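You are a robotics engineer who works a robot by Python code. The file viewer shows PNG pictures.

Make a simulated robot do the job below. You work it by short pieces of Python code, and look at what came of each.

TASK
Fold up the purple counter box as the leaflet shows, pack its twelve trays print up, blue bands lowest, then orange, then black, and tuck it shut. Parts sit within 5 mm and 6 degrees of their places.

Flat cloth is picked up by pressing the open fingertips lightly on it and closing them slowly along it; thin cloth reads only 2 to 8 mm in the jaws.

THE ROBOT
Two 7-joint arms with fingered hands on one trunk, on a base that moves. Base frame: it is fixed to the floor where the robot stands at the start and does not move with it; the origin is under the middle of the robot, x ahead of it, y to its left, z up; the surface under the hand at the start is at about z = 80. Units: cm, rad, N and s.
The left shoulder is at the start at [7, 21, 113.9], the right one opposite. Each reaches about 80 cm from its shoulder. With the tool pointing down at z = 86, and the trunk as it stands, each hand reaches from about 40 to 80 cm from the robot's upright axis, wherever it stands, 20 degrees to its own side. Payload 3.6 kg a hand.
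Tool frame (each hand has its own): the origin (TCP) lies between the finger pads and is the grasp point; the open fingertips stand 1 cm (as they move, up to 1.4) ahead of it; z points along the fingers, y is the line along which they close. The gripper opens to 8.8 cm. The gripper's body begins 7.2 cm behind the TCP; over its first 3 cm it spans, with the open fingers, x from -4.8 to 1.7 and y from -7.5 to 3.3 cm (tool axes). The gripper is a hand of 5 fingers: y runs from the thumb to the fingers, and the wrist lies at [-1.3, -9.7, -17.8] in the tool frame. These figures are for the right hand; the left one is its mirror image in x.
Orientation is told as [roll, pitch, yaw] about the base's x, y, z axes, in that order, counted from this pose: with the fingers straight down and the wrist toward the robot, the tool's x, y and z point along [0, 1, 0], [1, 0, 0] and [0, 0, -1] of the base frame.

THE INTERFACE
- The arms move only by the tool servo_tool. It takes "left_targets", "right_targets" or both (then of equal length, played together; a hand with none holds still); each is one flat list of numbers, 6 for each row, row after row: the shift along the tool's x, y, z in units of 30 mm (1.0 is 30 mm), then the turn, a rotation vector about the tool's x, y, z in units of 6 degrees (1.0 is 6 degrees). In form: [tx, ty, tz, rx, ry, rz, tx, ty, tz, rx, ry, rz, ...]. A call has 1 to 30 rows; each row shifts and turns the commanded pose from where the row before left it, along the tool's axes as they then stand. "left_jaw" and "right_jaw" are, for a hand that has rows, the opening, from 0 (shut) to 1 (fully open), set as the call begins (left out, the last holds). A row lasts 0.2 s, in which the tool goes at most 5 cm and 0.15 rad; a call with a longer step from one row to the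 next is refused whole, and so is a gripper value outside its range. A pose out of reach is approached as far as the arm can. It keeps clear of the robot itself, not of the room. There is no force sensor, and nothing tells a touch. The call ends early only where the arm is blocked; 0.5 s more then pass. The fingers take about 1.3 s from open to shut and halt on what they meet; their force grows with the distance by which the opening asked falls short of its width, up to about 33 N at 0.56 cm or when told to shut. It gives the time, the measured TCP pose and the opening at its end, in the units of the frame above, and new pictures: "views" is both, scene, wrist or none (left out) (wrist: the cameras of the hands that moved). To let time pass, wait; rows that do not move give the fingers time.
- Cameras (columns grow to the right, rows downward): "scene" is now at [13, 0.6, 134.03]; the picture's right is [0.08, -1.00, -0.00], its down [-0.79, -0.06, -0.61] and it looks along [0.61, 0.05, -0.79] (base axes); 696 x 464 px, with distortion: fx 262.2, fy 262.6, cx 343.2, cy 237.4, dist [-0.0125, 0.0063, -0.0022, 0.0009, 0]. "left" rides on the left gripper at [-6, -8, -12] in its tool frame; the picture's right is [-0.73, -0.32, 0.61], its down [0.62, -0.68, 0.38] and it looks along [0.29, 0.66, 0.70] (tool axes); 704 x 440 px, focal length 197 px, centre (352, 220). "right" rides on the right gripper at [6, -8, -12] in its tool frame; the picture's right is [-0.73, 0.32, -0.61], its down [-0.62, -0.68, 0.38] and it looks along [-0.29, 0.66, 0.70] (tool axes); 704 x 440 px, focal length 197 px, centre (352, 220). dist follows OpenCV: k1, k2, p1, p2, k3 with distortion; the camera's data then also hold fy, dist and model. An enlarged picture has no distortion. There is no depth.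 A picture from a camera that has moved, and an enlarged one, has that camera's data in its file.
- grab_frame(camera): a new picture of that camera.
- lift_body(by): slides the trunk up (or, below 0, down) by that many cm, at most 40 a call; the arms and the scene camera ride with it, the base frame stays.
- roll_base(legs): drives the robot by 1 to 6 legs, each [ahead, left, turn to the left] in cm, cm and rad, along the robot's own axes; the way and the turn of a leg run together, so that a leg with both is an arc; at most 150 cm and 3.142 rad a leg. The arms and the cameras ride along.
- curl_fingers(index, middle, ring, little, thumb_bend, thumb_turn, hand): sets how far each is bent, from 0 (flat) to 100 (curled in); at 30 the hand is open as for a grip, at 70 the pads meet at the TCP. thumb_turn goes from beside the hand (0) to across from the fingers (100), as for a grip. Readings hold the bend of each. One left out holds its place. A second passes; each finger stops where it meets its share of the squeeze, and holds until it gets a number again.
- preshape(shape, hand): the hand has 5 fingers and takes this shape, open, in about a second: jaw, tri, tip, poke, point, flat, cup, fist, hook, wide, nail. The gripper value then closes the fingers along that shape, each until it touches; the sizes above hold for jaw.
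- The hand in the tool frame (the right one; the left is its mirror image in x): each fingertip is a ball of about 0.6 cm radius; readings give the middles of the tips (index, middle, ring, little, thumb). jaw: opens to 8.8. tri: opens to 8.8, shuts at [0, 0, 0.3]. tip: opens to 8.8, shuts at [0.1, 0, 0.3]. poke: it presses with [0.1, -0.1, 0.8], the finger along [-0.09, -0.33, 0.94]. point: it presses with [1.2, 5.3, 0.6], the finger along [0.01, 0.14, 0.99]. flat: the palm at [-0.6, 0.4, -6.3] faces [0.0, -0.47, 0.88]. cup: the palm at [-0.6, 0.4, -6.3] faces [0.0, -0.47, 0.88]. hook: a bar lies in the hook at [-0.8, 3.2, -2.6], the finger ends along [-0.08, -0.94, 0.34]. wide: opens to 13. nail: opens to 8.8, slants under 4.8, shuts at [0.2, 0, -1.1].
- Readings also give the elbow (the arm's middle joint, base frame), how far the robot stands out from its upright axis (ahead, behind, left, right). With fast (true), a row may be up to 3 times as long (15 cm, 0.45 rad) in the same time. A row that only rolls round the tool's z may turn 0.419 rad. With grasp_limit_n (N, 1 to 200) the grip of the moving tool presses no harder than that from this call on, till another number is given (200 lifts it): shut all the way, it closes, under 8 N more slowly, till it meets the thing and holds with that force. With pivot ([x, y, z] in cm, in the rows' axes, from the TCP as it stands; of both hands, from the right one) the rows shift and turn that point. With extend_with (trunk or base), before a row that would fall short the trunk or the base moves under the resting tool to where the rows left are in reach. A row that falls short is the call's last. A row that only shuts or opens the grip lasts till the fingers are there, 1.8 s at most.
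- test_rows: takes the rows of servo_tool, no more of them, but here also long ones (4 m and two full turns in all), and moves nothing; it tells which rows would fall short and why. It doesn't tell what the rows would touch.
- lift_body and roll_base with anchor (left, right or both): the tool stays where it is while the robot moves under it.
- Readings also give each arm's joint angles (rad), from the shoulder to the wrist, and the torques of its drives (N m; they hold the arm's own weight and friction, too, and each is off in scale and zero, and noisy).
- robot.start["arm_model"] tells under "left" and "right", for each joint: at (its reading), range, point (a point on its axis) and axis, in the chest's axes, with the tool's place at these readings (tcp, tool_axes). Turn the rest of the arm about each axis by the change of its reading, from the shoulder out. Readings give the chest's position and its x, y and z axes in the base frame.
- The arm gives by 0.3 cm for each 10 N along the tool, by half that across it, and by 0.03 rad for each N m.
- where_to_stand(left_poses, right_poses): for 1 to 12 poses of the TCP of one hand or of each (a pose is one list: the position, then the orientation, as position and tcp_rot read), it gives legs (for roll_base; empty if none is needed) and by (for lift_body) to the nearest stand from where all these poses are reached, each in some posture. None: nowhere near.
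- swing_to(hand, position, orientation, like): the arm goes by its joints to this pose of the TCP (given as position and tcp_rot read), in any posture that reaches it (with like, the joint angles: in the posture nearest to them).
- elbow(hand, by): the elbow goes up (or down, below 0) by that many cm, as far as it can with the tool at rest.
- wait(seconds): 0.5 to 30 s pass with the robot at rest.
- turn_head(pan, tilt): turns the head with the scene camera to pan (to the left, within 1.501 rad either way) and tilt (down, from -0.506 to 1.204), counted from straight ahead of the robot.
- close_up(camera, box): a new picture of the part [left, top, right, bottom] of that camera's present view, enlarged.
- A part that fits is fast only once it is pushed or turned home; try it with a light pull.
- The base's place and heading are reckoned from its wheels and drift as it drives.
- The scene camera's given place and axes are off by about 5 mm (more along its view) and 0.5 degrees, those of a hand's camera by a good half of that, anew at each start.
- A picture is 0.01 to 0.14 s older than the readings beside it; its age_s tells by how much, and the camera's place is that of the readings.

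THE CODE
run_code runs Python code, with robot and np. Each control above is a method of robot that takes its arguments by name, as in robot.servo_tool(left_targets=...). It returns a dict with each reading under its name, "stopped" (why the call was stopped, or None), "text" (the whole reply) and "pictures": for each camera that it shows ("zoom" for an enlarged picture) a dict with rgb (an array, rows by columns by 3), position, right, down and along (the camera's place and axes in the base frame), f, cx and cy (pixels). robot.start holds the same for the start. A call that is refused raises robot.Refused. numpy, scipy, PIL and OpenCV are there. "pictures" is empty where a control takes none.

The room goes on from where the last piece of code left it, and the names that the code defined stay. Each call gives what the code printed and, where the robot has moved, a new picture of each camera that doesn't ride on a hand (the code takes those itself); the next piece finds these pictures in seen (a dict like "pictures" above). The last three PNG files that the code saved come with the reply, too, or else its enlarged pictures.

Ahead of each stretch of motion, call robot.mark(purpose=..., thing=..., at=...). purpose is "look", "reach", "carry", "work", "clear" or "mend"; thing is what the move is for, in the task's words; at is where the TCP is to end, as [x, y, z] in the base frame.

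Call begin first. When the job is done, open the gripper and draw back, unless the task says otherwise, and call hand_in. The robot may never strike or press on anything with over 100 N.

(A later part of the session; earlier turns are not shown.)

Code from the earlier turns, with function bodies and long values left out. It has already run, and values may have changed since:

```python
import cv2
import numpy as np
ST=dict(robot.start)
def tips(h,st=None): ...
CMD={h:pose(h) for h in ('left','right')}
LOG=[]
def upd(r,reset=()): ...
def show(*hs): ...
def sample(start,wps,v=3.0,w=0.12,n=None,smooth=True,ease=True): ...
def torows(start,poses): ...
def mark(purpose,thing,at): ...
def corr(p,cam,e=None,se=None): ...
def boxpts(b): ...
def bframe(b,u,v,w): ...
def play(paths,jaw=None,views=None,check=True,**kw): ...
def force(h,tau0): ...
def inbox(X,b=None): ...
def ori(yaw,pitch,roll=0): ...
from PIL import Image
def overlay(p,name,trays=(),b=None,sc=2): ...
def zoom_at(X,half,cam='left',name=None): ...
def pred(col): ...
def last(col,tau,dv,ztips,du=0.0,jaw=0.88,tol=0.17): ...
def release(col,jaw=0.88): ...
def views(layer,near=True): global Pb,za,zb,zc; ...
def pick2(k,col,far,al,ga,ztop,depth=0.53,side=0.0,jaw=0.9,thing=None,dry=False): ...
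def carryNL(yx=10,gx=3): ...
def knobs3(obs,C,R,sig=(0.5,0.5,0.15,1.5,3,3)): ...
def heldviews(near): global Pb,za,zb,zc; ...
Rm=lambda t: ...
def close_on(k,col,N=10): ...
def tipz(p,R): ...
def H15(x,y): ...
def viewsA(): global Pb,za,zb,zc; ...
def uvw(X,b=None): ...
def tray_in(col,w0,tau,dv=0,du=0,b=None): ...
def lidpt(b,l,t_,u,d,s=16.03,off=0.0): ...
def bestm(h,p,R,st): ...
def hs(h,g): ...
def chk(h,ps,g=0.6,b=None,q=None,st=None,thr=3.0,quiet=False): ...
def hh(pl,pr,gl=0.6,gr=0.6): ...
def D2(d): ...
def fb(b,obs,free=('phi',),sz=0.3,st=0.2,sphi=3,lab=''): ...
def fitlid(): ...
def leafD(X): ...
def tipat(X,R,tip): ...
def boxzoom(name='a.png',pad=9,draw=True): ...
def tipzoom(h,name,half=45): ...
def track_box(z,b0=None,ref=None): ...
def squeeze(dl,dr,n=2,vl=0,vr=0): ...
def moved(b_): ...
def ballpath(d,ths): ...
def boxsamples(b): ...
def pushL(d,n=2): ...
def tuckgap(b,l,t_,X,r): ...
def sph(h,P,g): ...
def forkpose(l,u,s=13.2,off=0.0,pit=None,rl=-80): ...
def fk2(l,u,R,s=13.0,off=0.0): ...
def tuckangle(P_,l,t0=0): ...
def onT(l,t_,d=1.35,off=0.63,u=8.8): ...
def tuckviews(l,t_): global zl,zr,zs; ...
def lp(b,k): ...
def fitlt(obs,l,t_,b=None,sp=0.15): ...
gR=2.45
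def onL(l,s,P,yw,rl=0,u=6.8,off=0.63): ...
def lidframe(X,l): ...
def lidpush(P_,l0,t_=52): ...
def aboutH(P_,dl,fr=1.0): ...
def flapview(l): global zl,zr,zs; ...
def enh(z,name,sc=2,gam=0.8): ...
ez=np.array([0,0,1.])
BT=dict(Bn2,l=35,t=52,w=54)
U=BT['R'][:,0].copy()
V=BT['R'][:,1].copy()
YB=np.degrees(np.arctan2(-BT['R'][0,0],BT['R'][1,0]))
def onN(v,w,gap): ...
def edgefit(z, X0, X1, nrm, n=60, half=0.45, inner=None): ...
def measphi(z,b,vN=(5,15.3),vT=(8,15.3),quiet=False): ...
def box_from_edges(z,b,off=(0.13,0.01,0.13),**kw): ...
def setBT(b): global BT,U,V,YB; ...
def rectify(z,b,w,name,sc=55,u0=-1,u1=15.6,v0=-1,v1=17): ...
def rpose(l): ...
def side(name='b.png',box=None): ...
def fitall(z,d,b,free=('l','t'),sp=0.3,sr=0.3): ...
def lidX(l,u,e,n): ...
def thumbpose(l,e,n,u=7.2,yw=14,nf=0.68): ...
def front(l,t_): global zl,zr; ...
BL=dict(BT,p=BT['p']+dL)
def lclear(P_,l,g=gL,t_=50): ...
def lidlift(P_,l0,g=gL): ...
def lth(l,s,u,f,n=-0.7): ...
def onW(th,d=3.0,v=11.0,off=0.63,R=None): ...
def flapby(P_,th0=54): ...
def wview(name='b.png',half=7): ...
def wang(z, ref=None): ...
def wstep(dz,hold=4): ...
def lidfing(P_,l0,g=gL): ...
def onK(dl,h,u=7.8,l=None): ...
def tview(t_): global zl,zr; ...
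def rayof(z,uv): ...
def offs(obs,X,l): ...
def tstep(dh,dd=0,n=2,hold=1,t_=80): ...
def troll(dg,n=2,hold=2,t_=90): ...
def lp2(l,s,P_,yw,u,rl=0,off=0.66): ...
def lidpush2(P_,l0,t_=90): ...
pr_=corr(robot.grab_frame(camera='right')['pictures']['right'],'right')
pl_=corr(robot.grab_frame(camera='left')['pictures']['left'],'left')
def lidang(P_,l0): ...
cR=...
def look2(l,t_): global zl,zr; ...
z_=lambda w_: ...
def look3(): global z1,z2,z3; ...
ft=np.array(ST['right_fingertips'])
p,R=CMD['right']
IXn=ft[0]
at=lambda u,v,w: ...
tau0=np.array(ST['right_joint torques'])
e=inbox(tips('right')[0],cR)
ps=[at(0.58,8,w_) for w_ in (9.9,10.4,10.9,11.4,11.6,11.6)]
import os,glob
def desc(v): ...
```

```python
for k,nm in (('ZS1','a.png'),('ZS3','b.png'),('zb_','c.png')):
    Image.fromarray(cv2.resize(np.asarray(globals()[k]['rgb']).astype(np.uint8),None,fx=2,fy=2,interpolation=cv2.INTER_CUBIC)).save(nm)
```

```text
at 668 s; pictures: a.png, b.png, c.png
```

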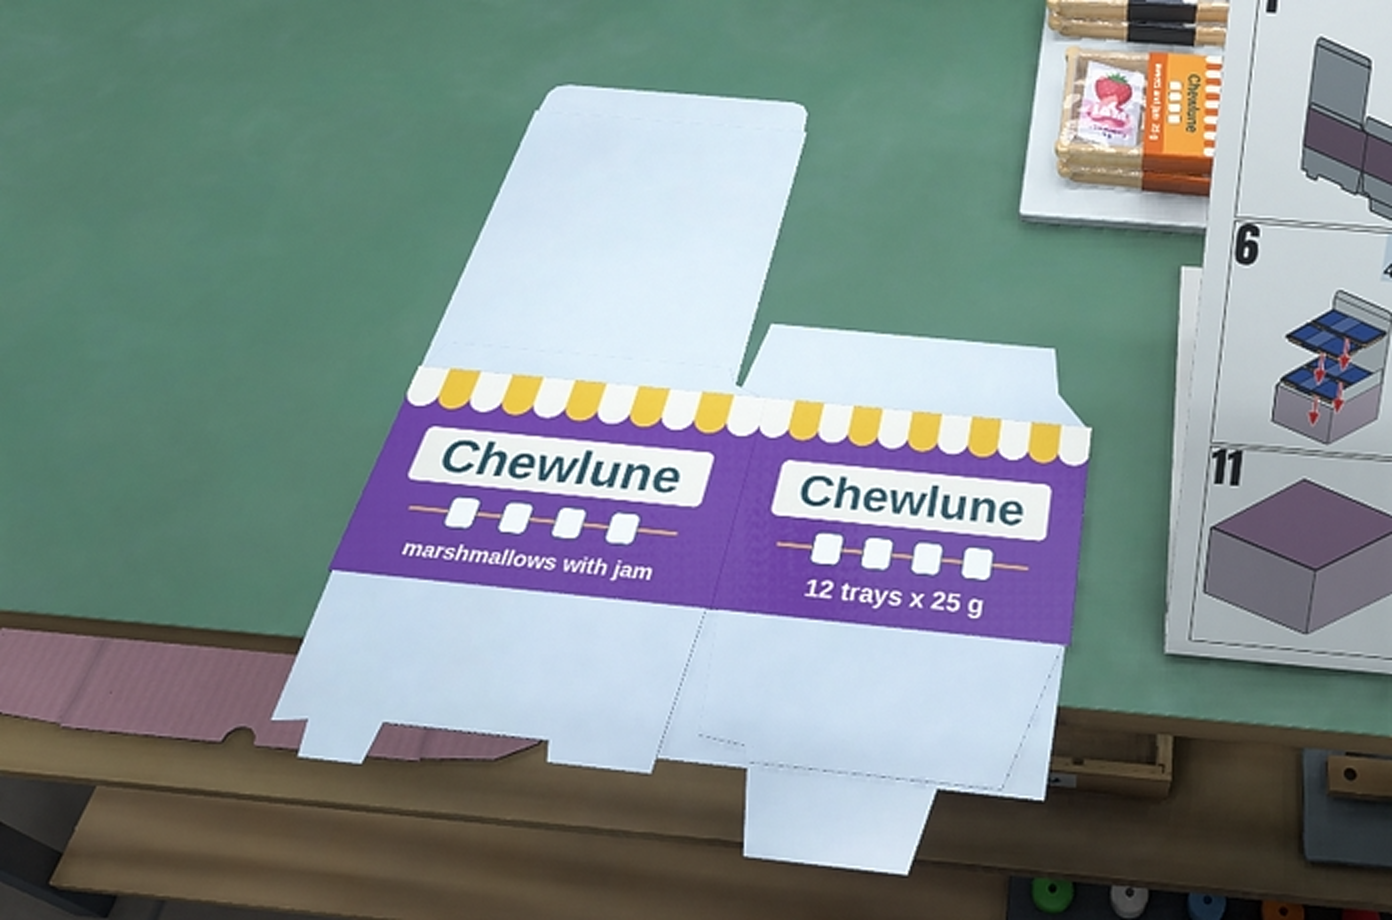

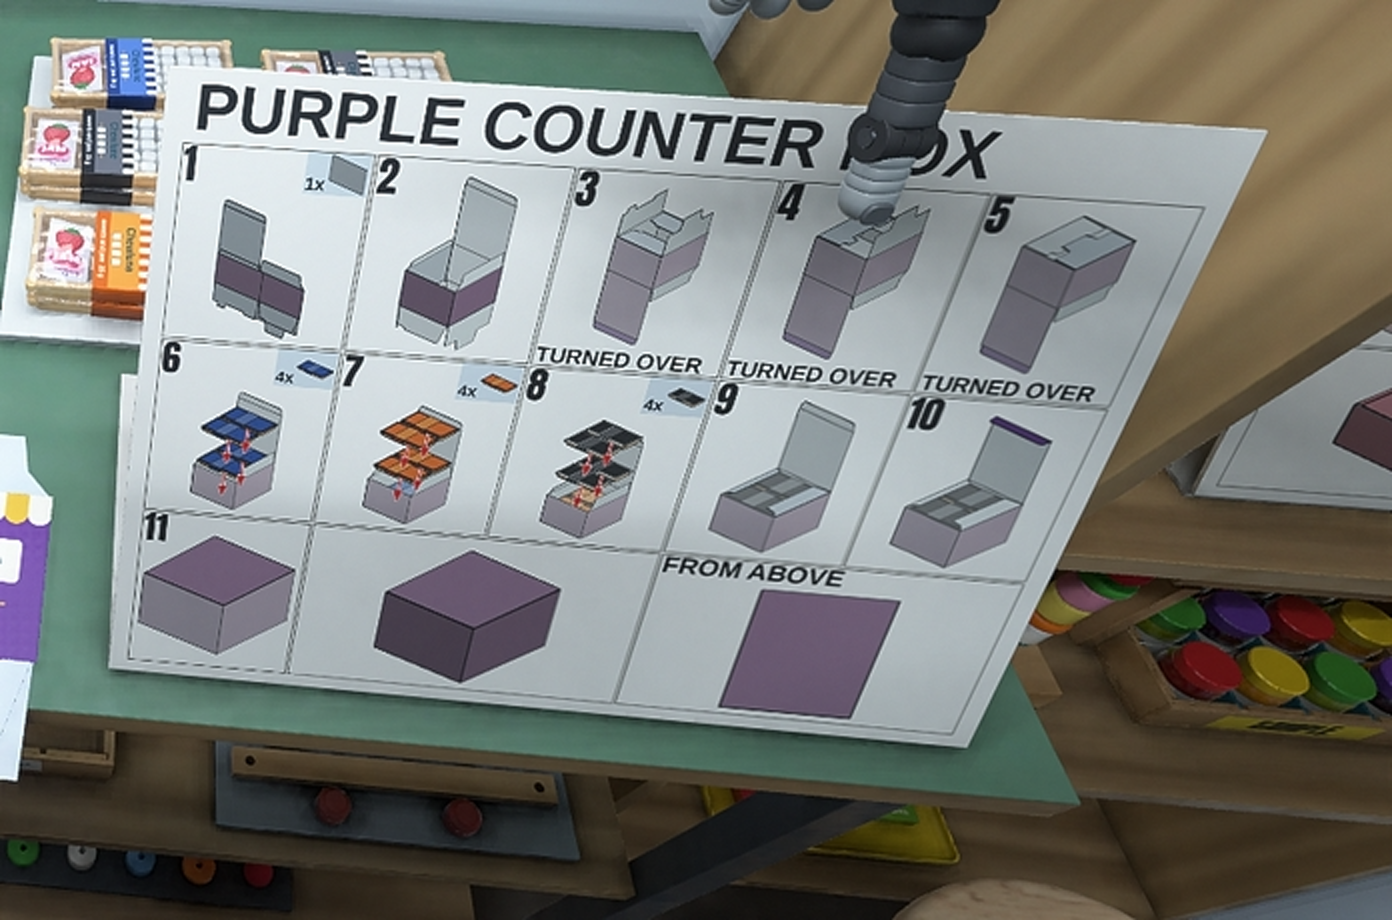

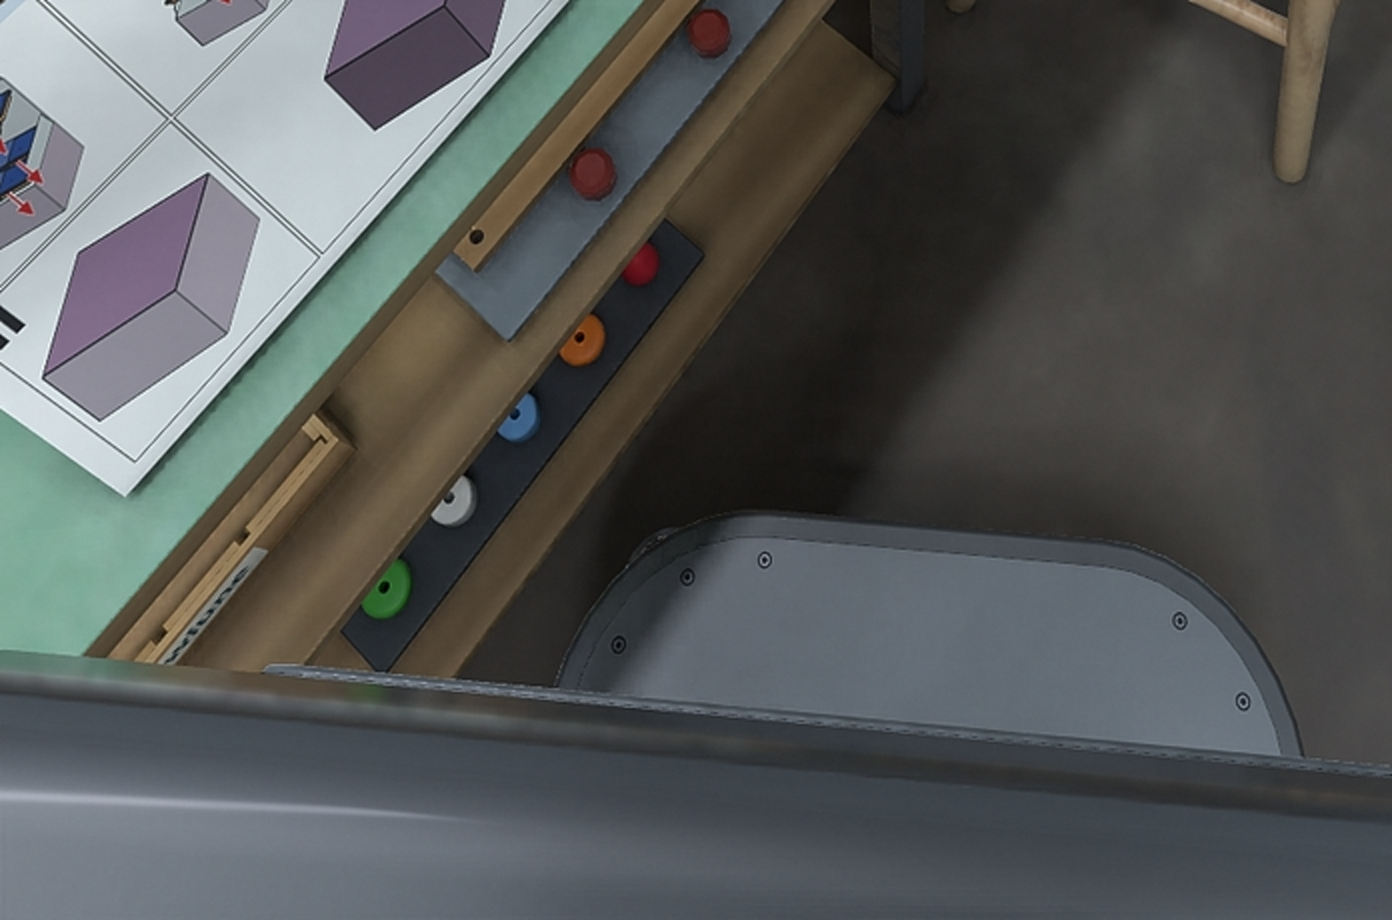

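```python
ps=sample(CMD['right'],[at(0.58,5.5,11.7),at(0.58,3.6,11.2)],v=1.6)
o=chk('right',ps+[at(0.58,3.6,10.66)],gR,b=dict(cR,l=89,w=81))
mark('work','crease of the wide dust flap',at(0.58,3.6,10.6)[0])
r=play({'right':ps}); tau0=np.array(ST['right_joint torques']); print([inbox(x,cR).round(2) for x in tips('right')[[0,1,4]]])
ps=[at(0.58,3.6,w_) for w_ in (10.8,10.5,10.2,9.95,9.85)]
r=play({'right':ps+[ps[-1]]*9},check=False); print([inbox(x,cR).round(2) for x in tips('right')[[0,1,4]]],'F',(force('right',tau0)@BT['R']).round(1))
ps=[at(0.58,3.6,w_) for w_ in (10.3,10.8,11.3,11.6,11.6)]
r=play({'right':ps},check=False); look3()
```

```text
right 5 {'T': (0.28, 'idx', 4), 'Kw': (2.75, 'mid', 4), 'w': (-0.01, 'idx', 4), 'l': (0.02, 'idx', 4), 'leaf': (2.74, 'wrist', 4)} arm: m 0.40 clr 1.4 err 0.0 [ 1.09 -0.   -1.56  1.15  0.34 -0.83  1.12] [ 26. -13. 112.]
[array([ 0.55,  3.69, 11.21]), array([-0.71,  3.28, 11.21]), array([-1.11,  8.19, 10.06])]
[array([ 0.64,  3.67, 10.7 ]), array([-0.61,  3.18, 10.7 ]), array([-1.  ,  8.07,  9.46])] F [ -2.4   5.  -11.3]
[array([ 0.64,  3.52, 11.44]), array([-0.64,  3.14, 11.54]), array([-2.05,  2.85, 11.75]), array([-1.04,  8.05, 10.37])] F [-1.1  1.1  0.7]
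at 674 s; pictures: scene, a.png, b.png, c.png
```

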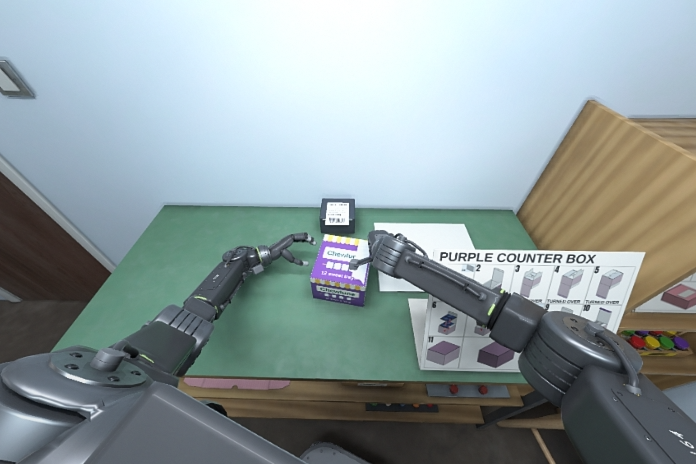

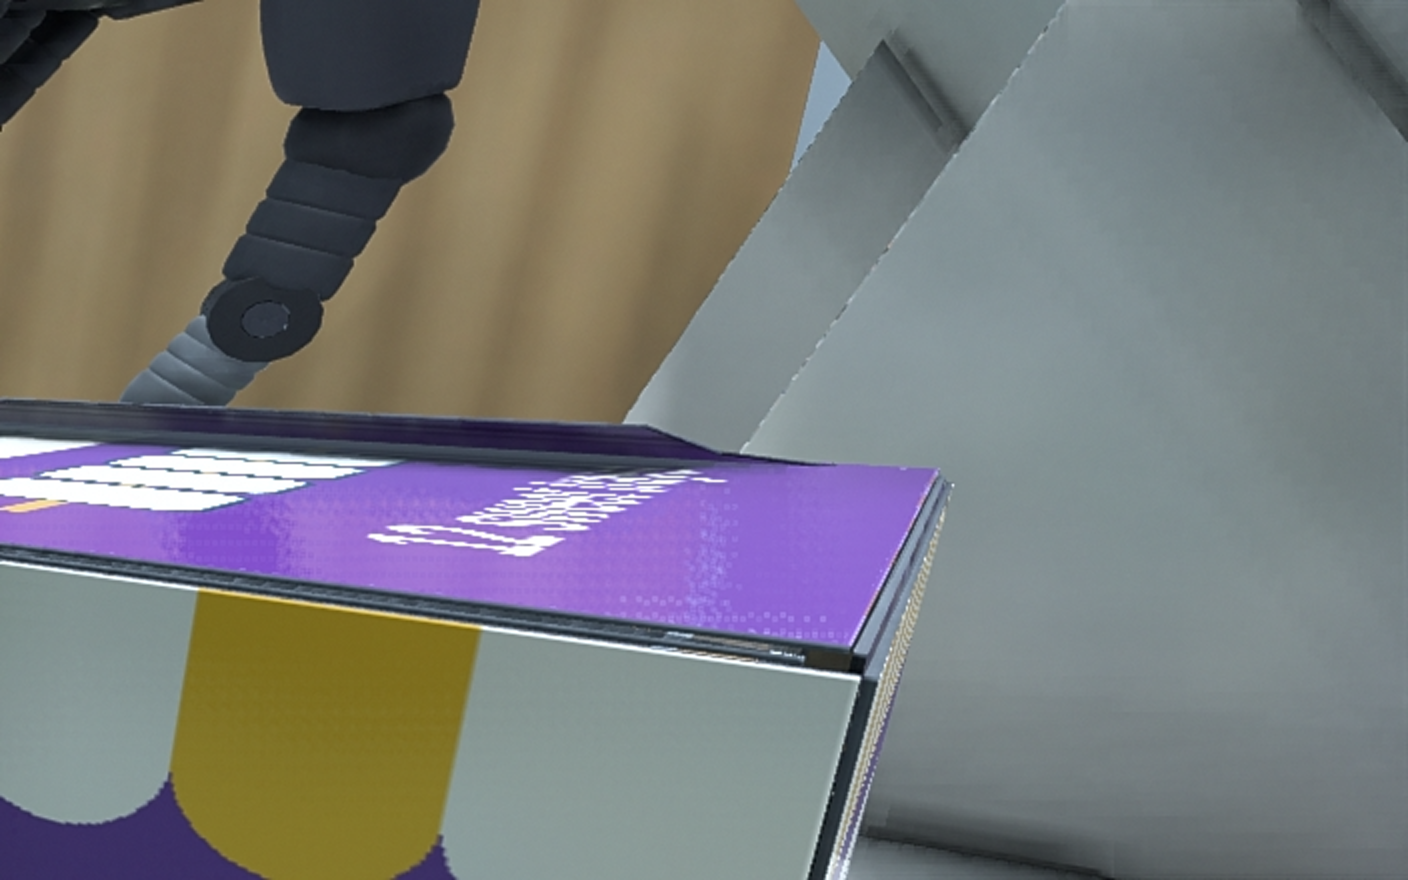

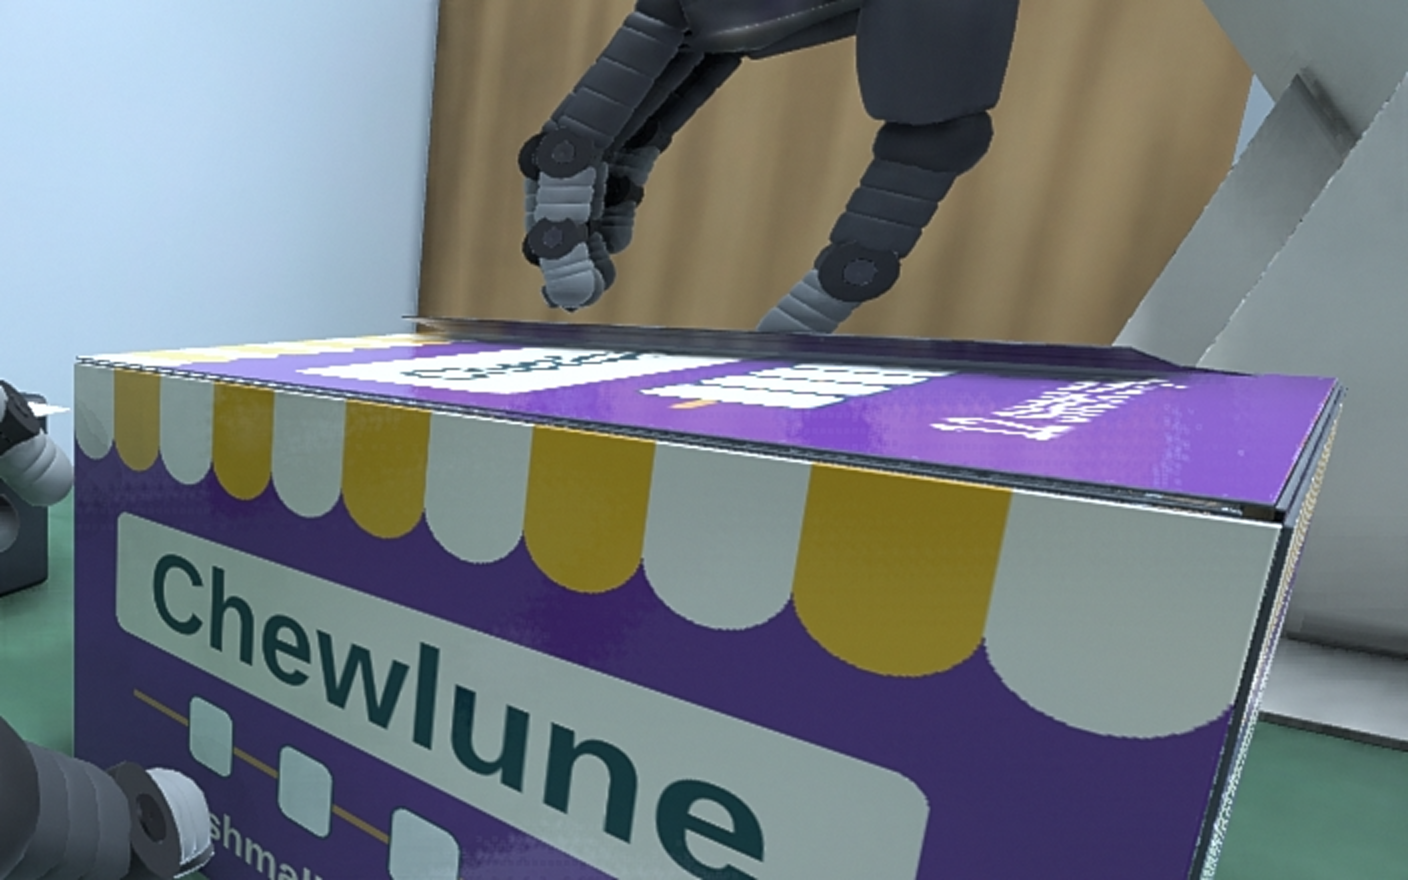

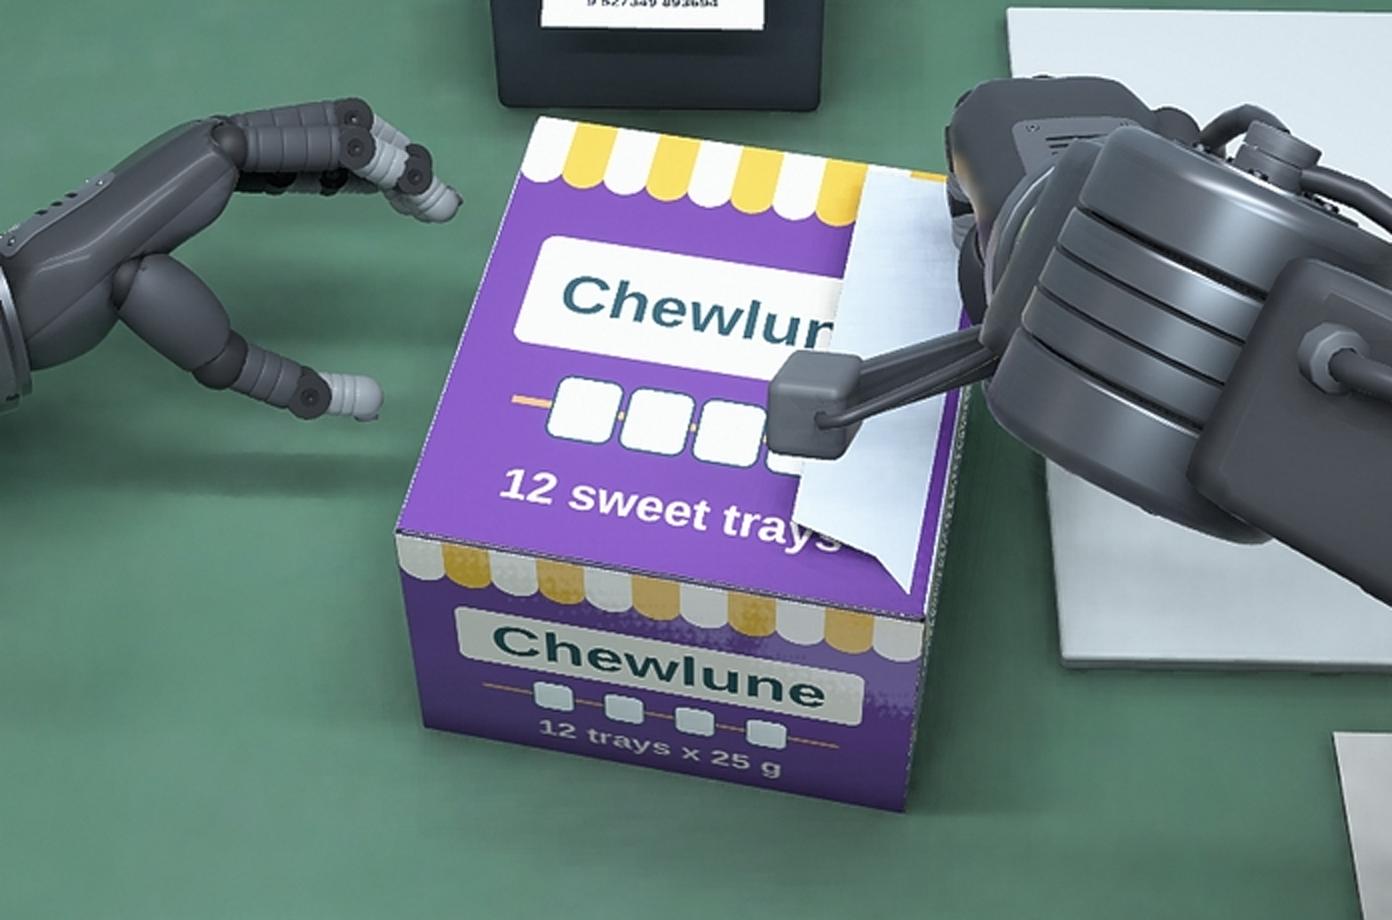

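```python
ps=sample(CMD['right'],[at(1.2,5.2,12.9),at(5.0,10.5,13.2),at(8.0,14.2,12.3),at(8.2,14.5,11.2)],v=2.4)
o=chk('right',ps,gR,b=dict(cR,l=89.5,w=81)); print([round(float(x['c']),1) for x in o])
mark('work','lid of the purple counter box',at(8.2,14.5,10.5)[0])
r=play({'right':ps}); tau0=np.array(ST['right_joint torques']); print([inbox(x,cR).round(2) for x in tips('right')[[0,1,4]]])
ps=[at(8.2,14.5,w_) for w_ in (10.75,10.4,10.05,9.75,9.5,9.4)]
r=play({'right':ps+[ps[-1]]*3},check=False); print([inbox(x,cR).round(2) for x in tips('right')[[0,1,4]]],'F',(force('right',tau0)@BT['R']).round(1))
ps=[at(8.2,14.5,w_) for w_ in (9.9,10.5,11.1,11.7,12.2,12.2)]
mark('clear','lid of the purple counter box',ps[-1][0])
r=play({'right':ps},check=False); look3()
```

```text
right 8 {'T': (0.98, 'th', 0), 'Fw': (1.39, 'idx', 7), 'w': (0.98, 'th', 0), 'l': (0.42, 'mid', 7)} arm: m 0.21 clr 2.4 err 0.0 [ 1.   -0.05 -1.62  1.48  0.15 -1.19  1.32] [ 25. -11. 109.]
[2.4, 4.1, 5.9, 7.5, 8.9, 10.2, 11.1, 11.0]
[array([ 8.3 , 14.52, 11.1 ]), array([ 7.03, 14.12, 11.05]), array([ 6.63, 19.03,  9.9 ])]
[array([ 8.16, 14.44, 10.5 ]), array([ 6.84, 14.04, 10.54]), array([ 6.5 , 18.92,  9.18])] F [ -0.6   3.8 -18.6]
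[array([ 8.25, 14.42, 12.15]), array([ 7.02, 14.08, 12.16]), array([ 5.69, 13.7 , 12.35]), array([ 6.7 , 18.91, 10.98])] F [-1.1  0.6  0.8]
at 679 s; pictures: scene, a.png, b.png, c.png
```

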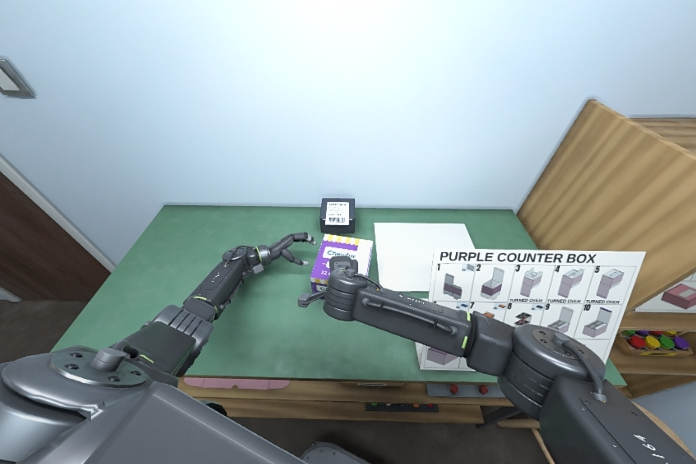

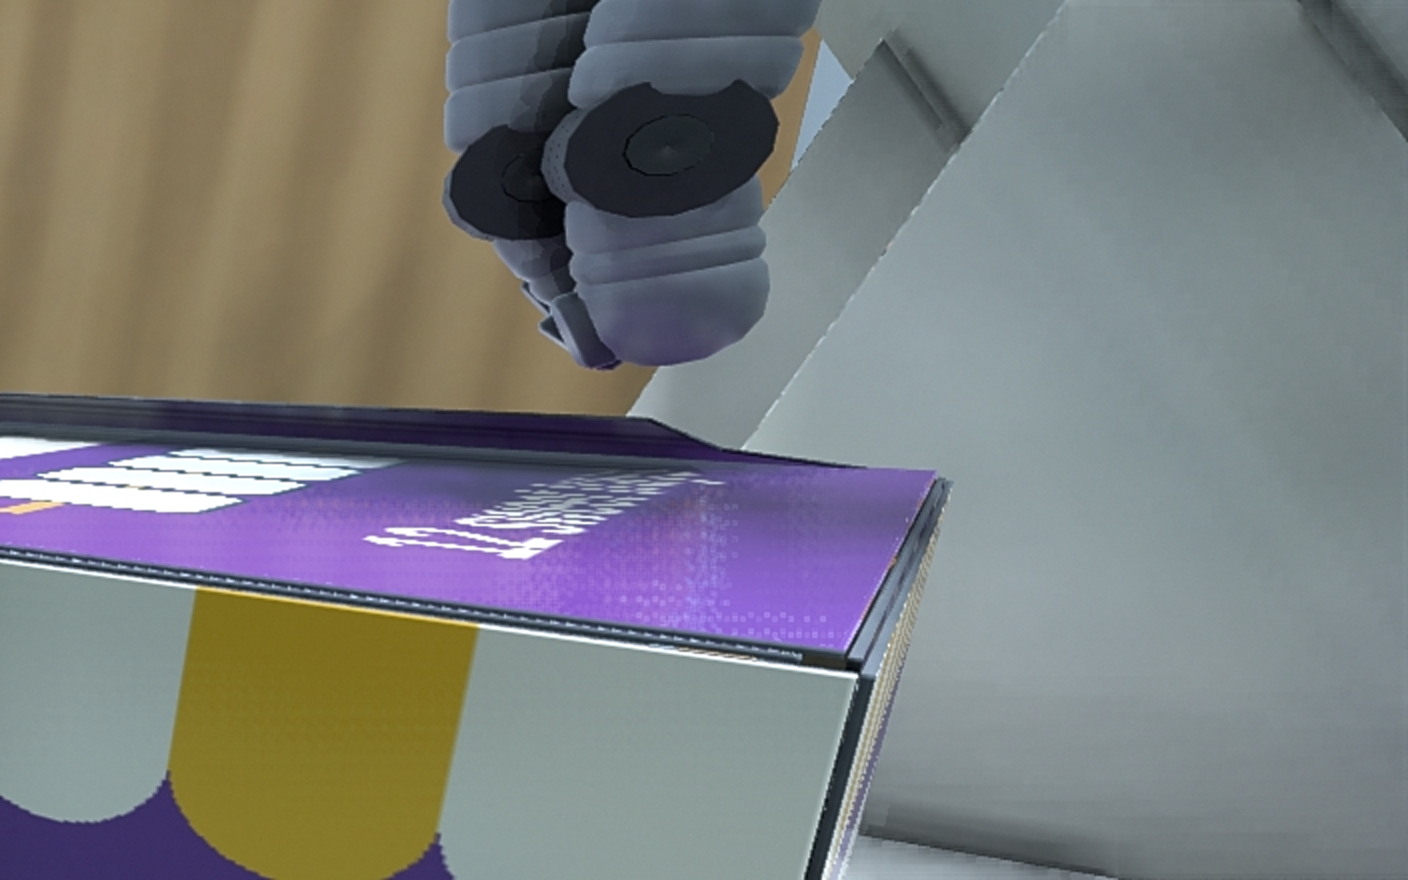

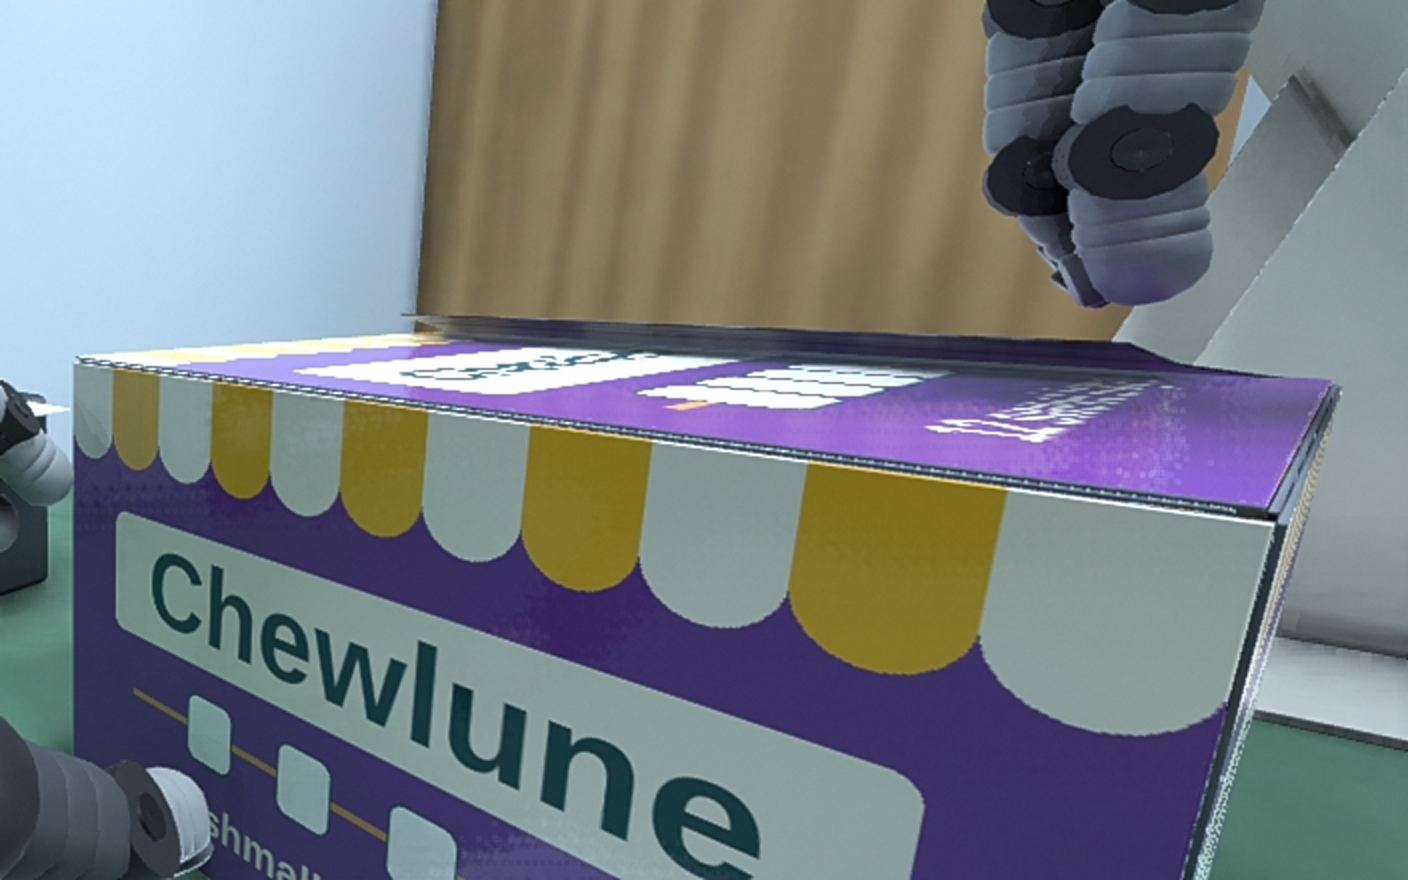

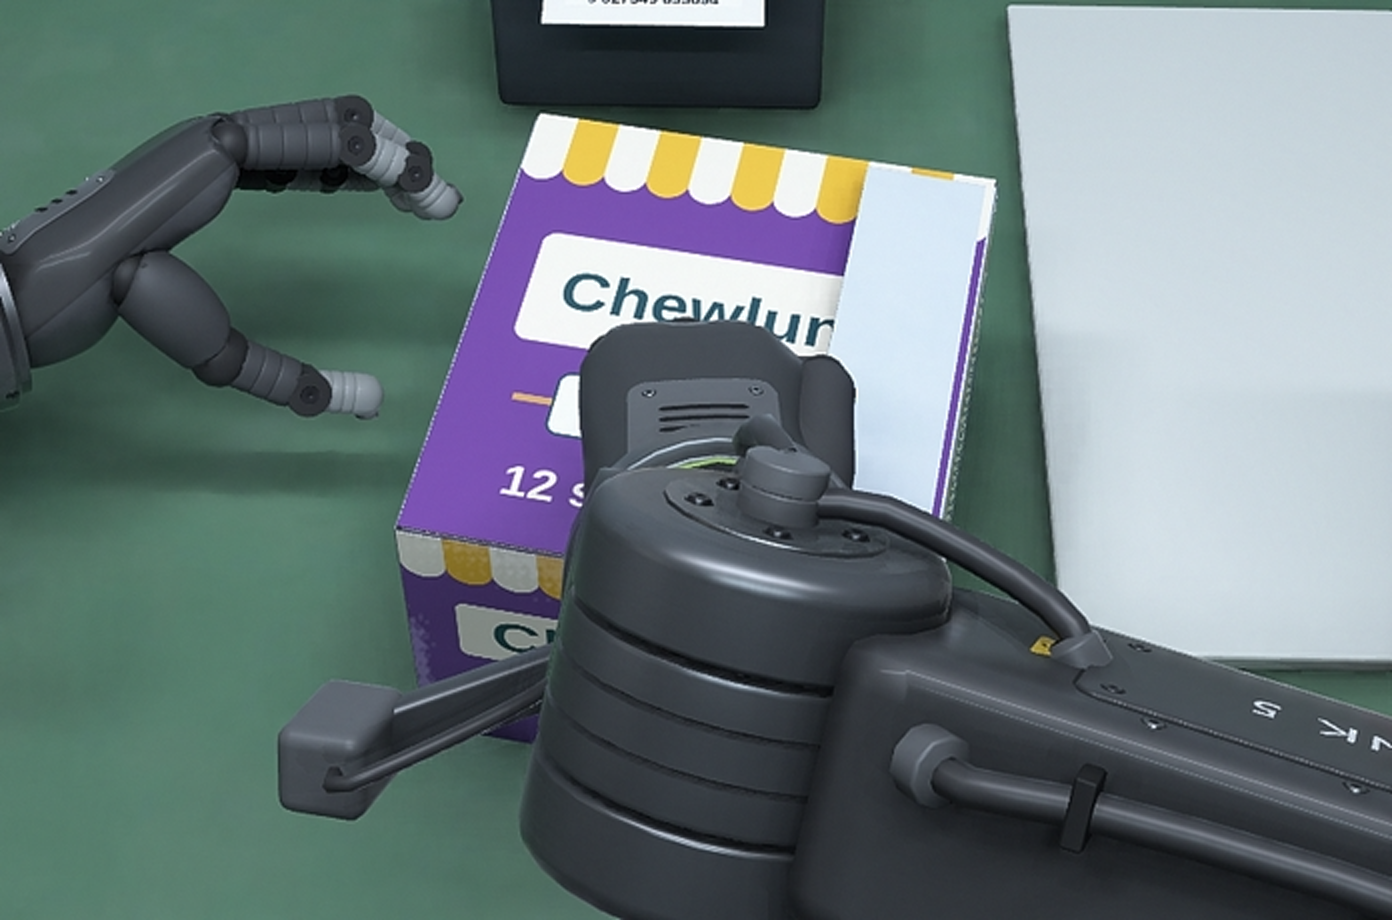

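```python
upd(robot.wait(seconds=15)); look3()
zr=zoom_at([boxpts(BT)[k] for k in ('C1','D1','C0','D0')],10,cam='right'); overlay(zr,'b.png',[],None,sc=2)
```

```text
[array([ 8.25, 14.42, 12.14]), array([ 7.02, 14.08, 12.15]), array([ 5.69, 13.7 , 12.34]), array([ 6.7 , 18.91, 10.97])] F [-0.1 -0.9 -0.2]
at 694 s; pictures: scene, a.png, c.png, b.png
```

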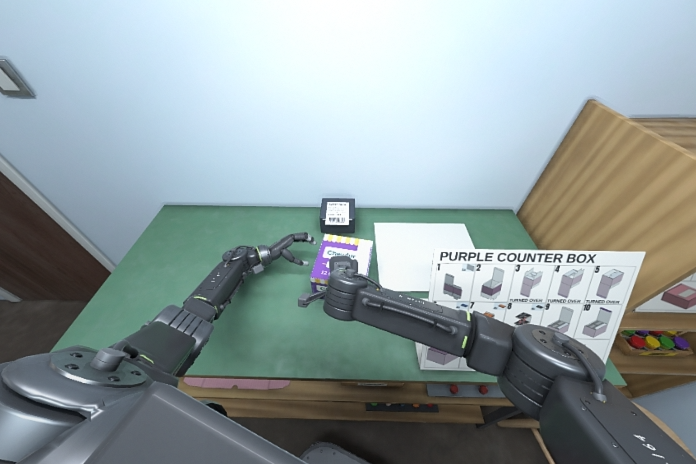

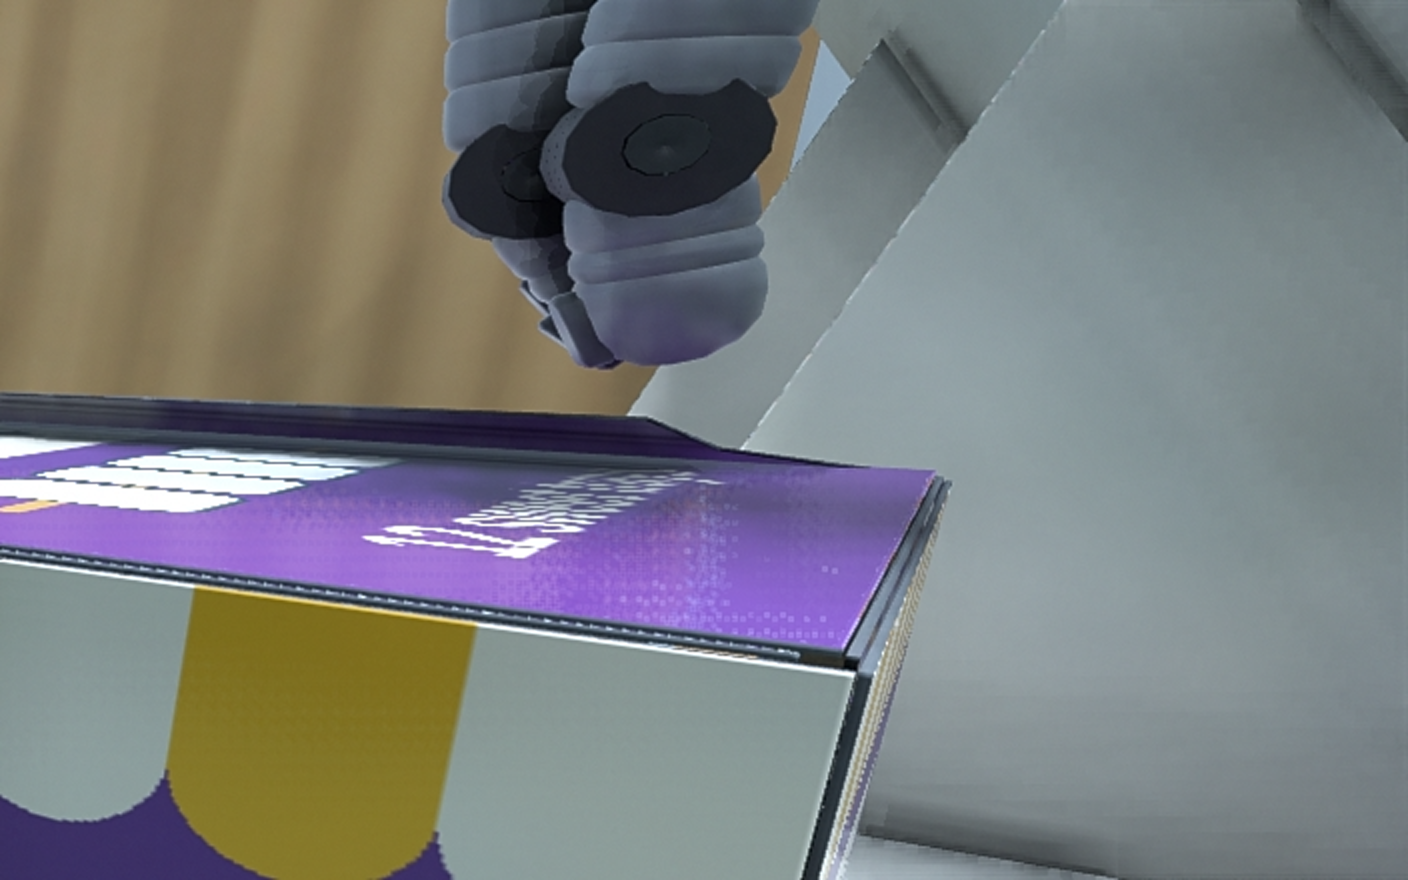

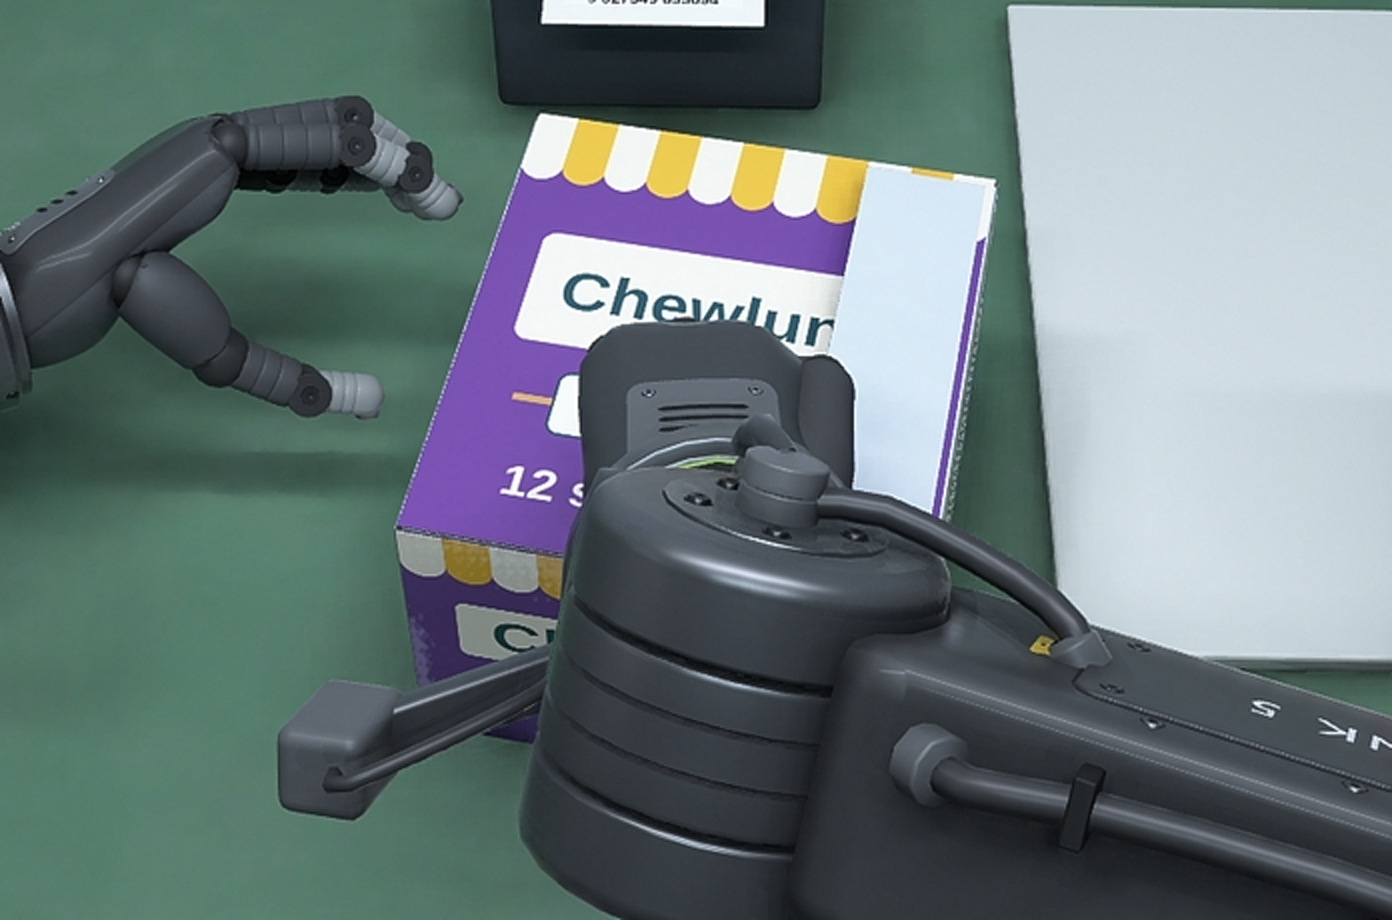

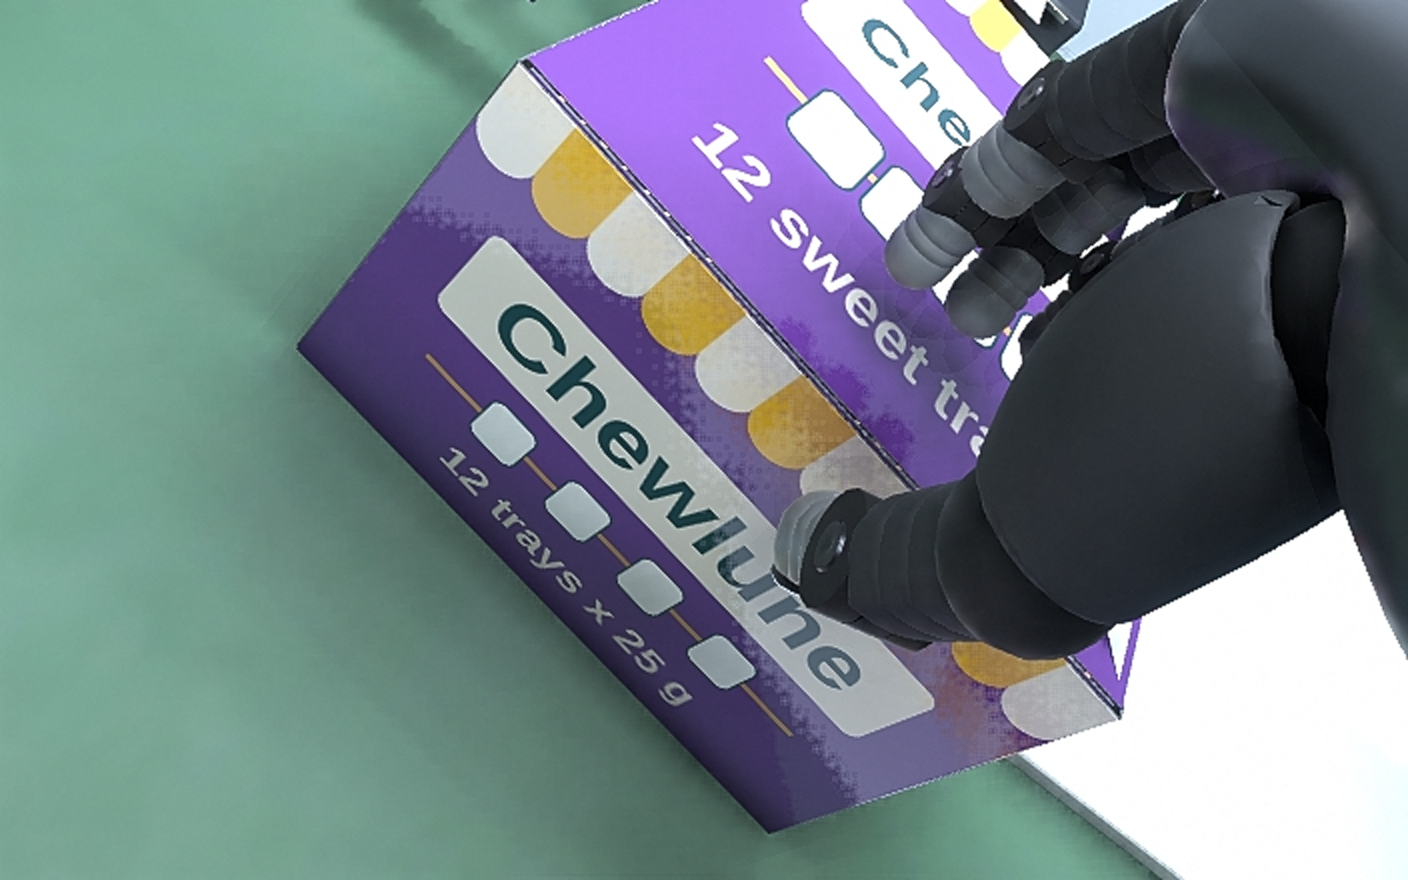

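```python
pR,RR_=CMD['right']; pL,RL=CMD['left']
R2=ori(YB+14,42,0)
psr=sample(CMD['right'],[(pR+5*ez,ori(YB+14,22,0)),(pR+13*ez+np.array([1,-2.5,0]),ori(YB+14,34,0)),(np.array([54,5.,113.]),R2)],v=3.2,w=0.12)
o=chk('right',psr,8.8,b=dict(cR,l=89.6,w=80),thr=6); print([round(float(x['q'][5]),2) for x in o],[round(float(x['c']),1) for x in o])
psl=sample(CMD['left'],[(pL+3.5*U+1*V+1.5*ez,RL),(pL+9*U+5*V+10*ez,ori(YB-12,36,-35))],n=len(psr))
o=chk('left',psl,8.8,b=dict(BL,l=89.6,w=80),thr=6)
print(hh(psl,psr,8.8,8.8))
print(robot.test_rows(left_targets=torows(CMD['left'],psl),right_targets=torows(CMD['right'],psr))['text'][:300])
```

```text
right 10 {'w': (5.48, 'ring', 0), 'l': (4.96, 'mid', 0)} arm: m 0.08 clr 11.8 err 0.0 [ 1.24  0.35 -1.46  2.03 -0.02 -1.24  1.36] [ 23. -23. 117.]
[-1.24, -1.28, -1.31, -1.33, -1.33, -1.33, -1.32, -1.3, -1.26, -1.24] [11.8, 12.8, 13.5, 13.9, 14.3, 14.8, 15.1, 15.3, 15.5, 15.4]
left 10 {'N': (3.07, 'idx', 0), 'Kw': (3.07, 'idx', 0), 'n': (3.22, 'idx', 0), 'l': (3.13, 'idx', 0), 'table': (0.77, 'th', 0)} arm: m 0.30 clr 10.8 err 0.0 [-0.19  0.87  0.19  1.5  -0.85  0.68  2.14] [ 25.  56. 106.]
(12.4, 'idx+', 'idx', 0)
every row is in reach
left fingertips at the last pose, as now bent (base frame): [[65.6, 33.5, 98.4], [66.5, 34.5, 97.7], [67.4, 35.4, 97.4], [68.1, 36.9, 97.6], [61.1, 36.0, 94.4]]
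right fingertips at the last pose, as now bent (base frame): [[56.1, 5.6, 114.3], [56.0, 4.2, 114.3], [56.0, 2.8, 114
at 694 s; pictures: scene
```

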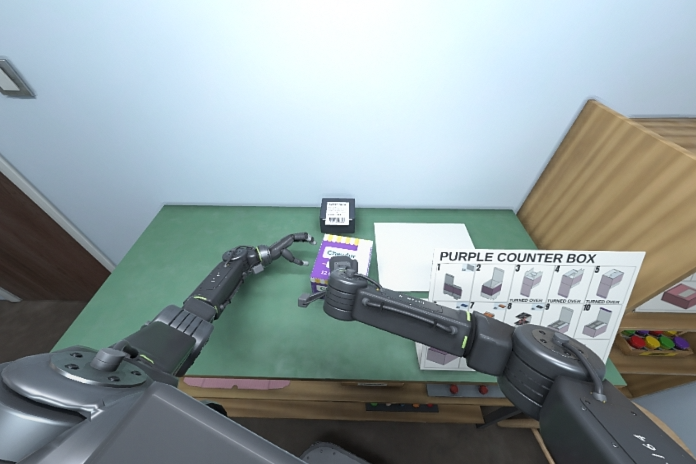

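```python
now=corr(robot.grab_frame(camera='left')['pictures']['left'],'left')
def crop(p,x0,y0,x1,y1,s,g=1.0):
    a=np.asarray(p['rgb']).astype(np.float32)[y0:y1,x0:x1]/255; a=(a**g*255).astype(np.uint8)
    return cv2.resize(a,None,fx=s,fy=s,interpolation=cv2.INTER_CUBIC)
Image.fromarray(np.vstack([crop(pl_,540,175,660,215,11),crop(now,540,175,660,215,11)])).save('a.png')
Image.fromarray(np.vstack([crop(pl_,390,172,510,212,11,0.55),crop(now,390,172,510,212,11,0.8)])).save('b.png')
Image.fromarray(crop(pr_,250,270,350,370,9)).save('c.png')
print(pl_['position'],now['position'])
```

```text
[56.72 35.45 92.2 ] [56.57 35.49 92.31]
at 694 s; pictures: a.png, b.png, c.png
```

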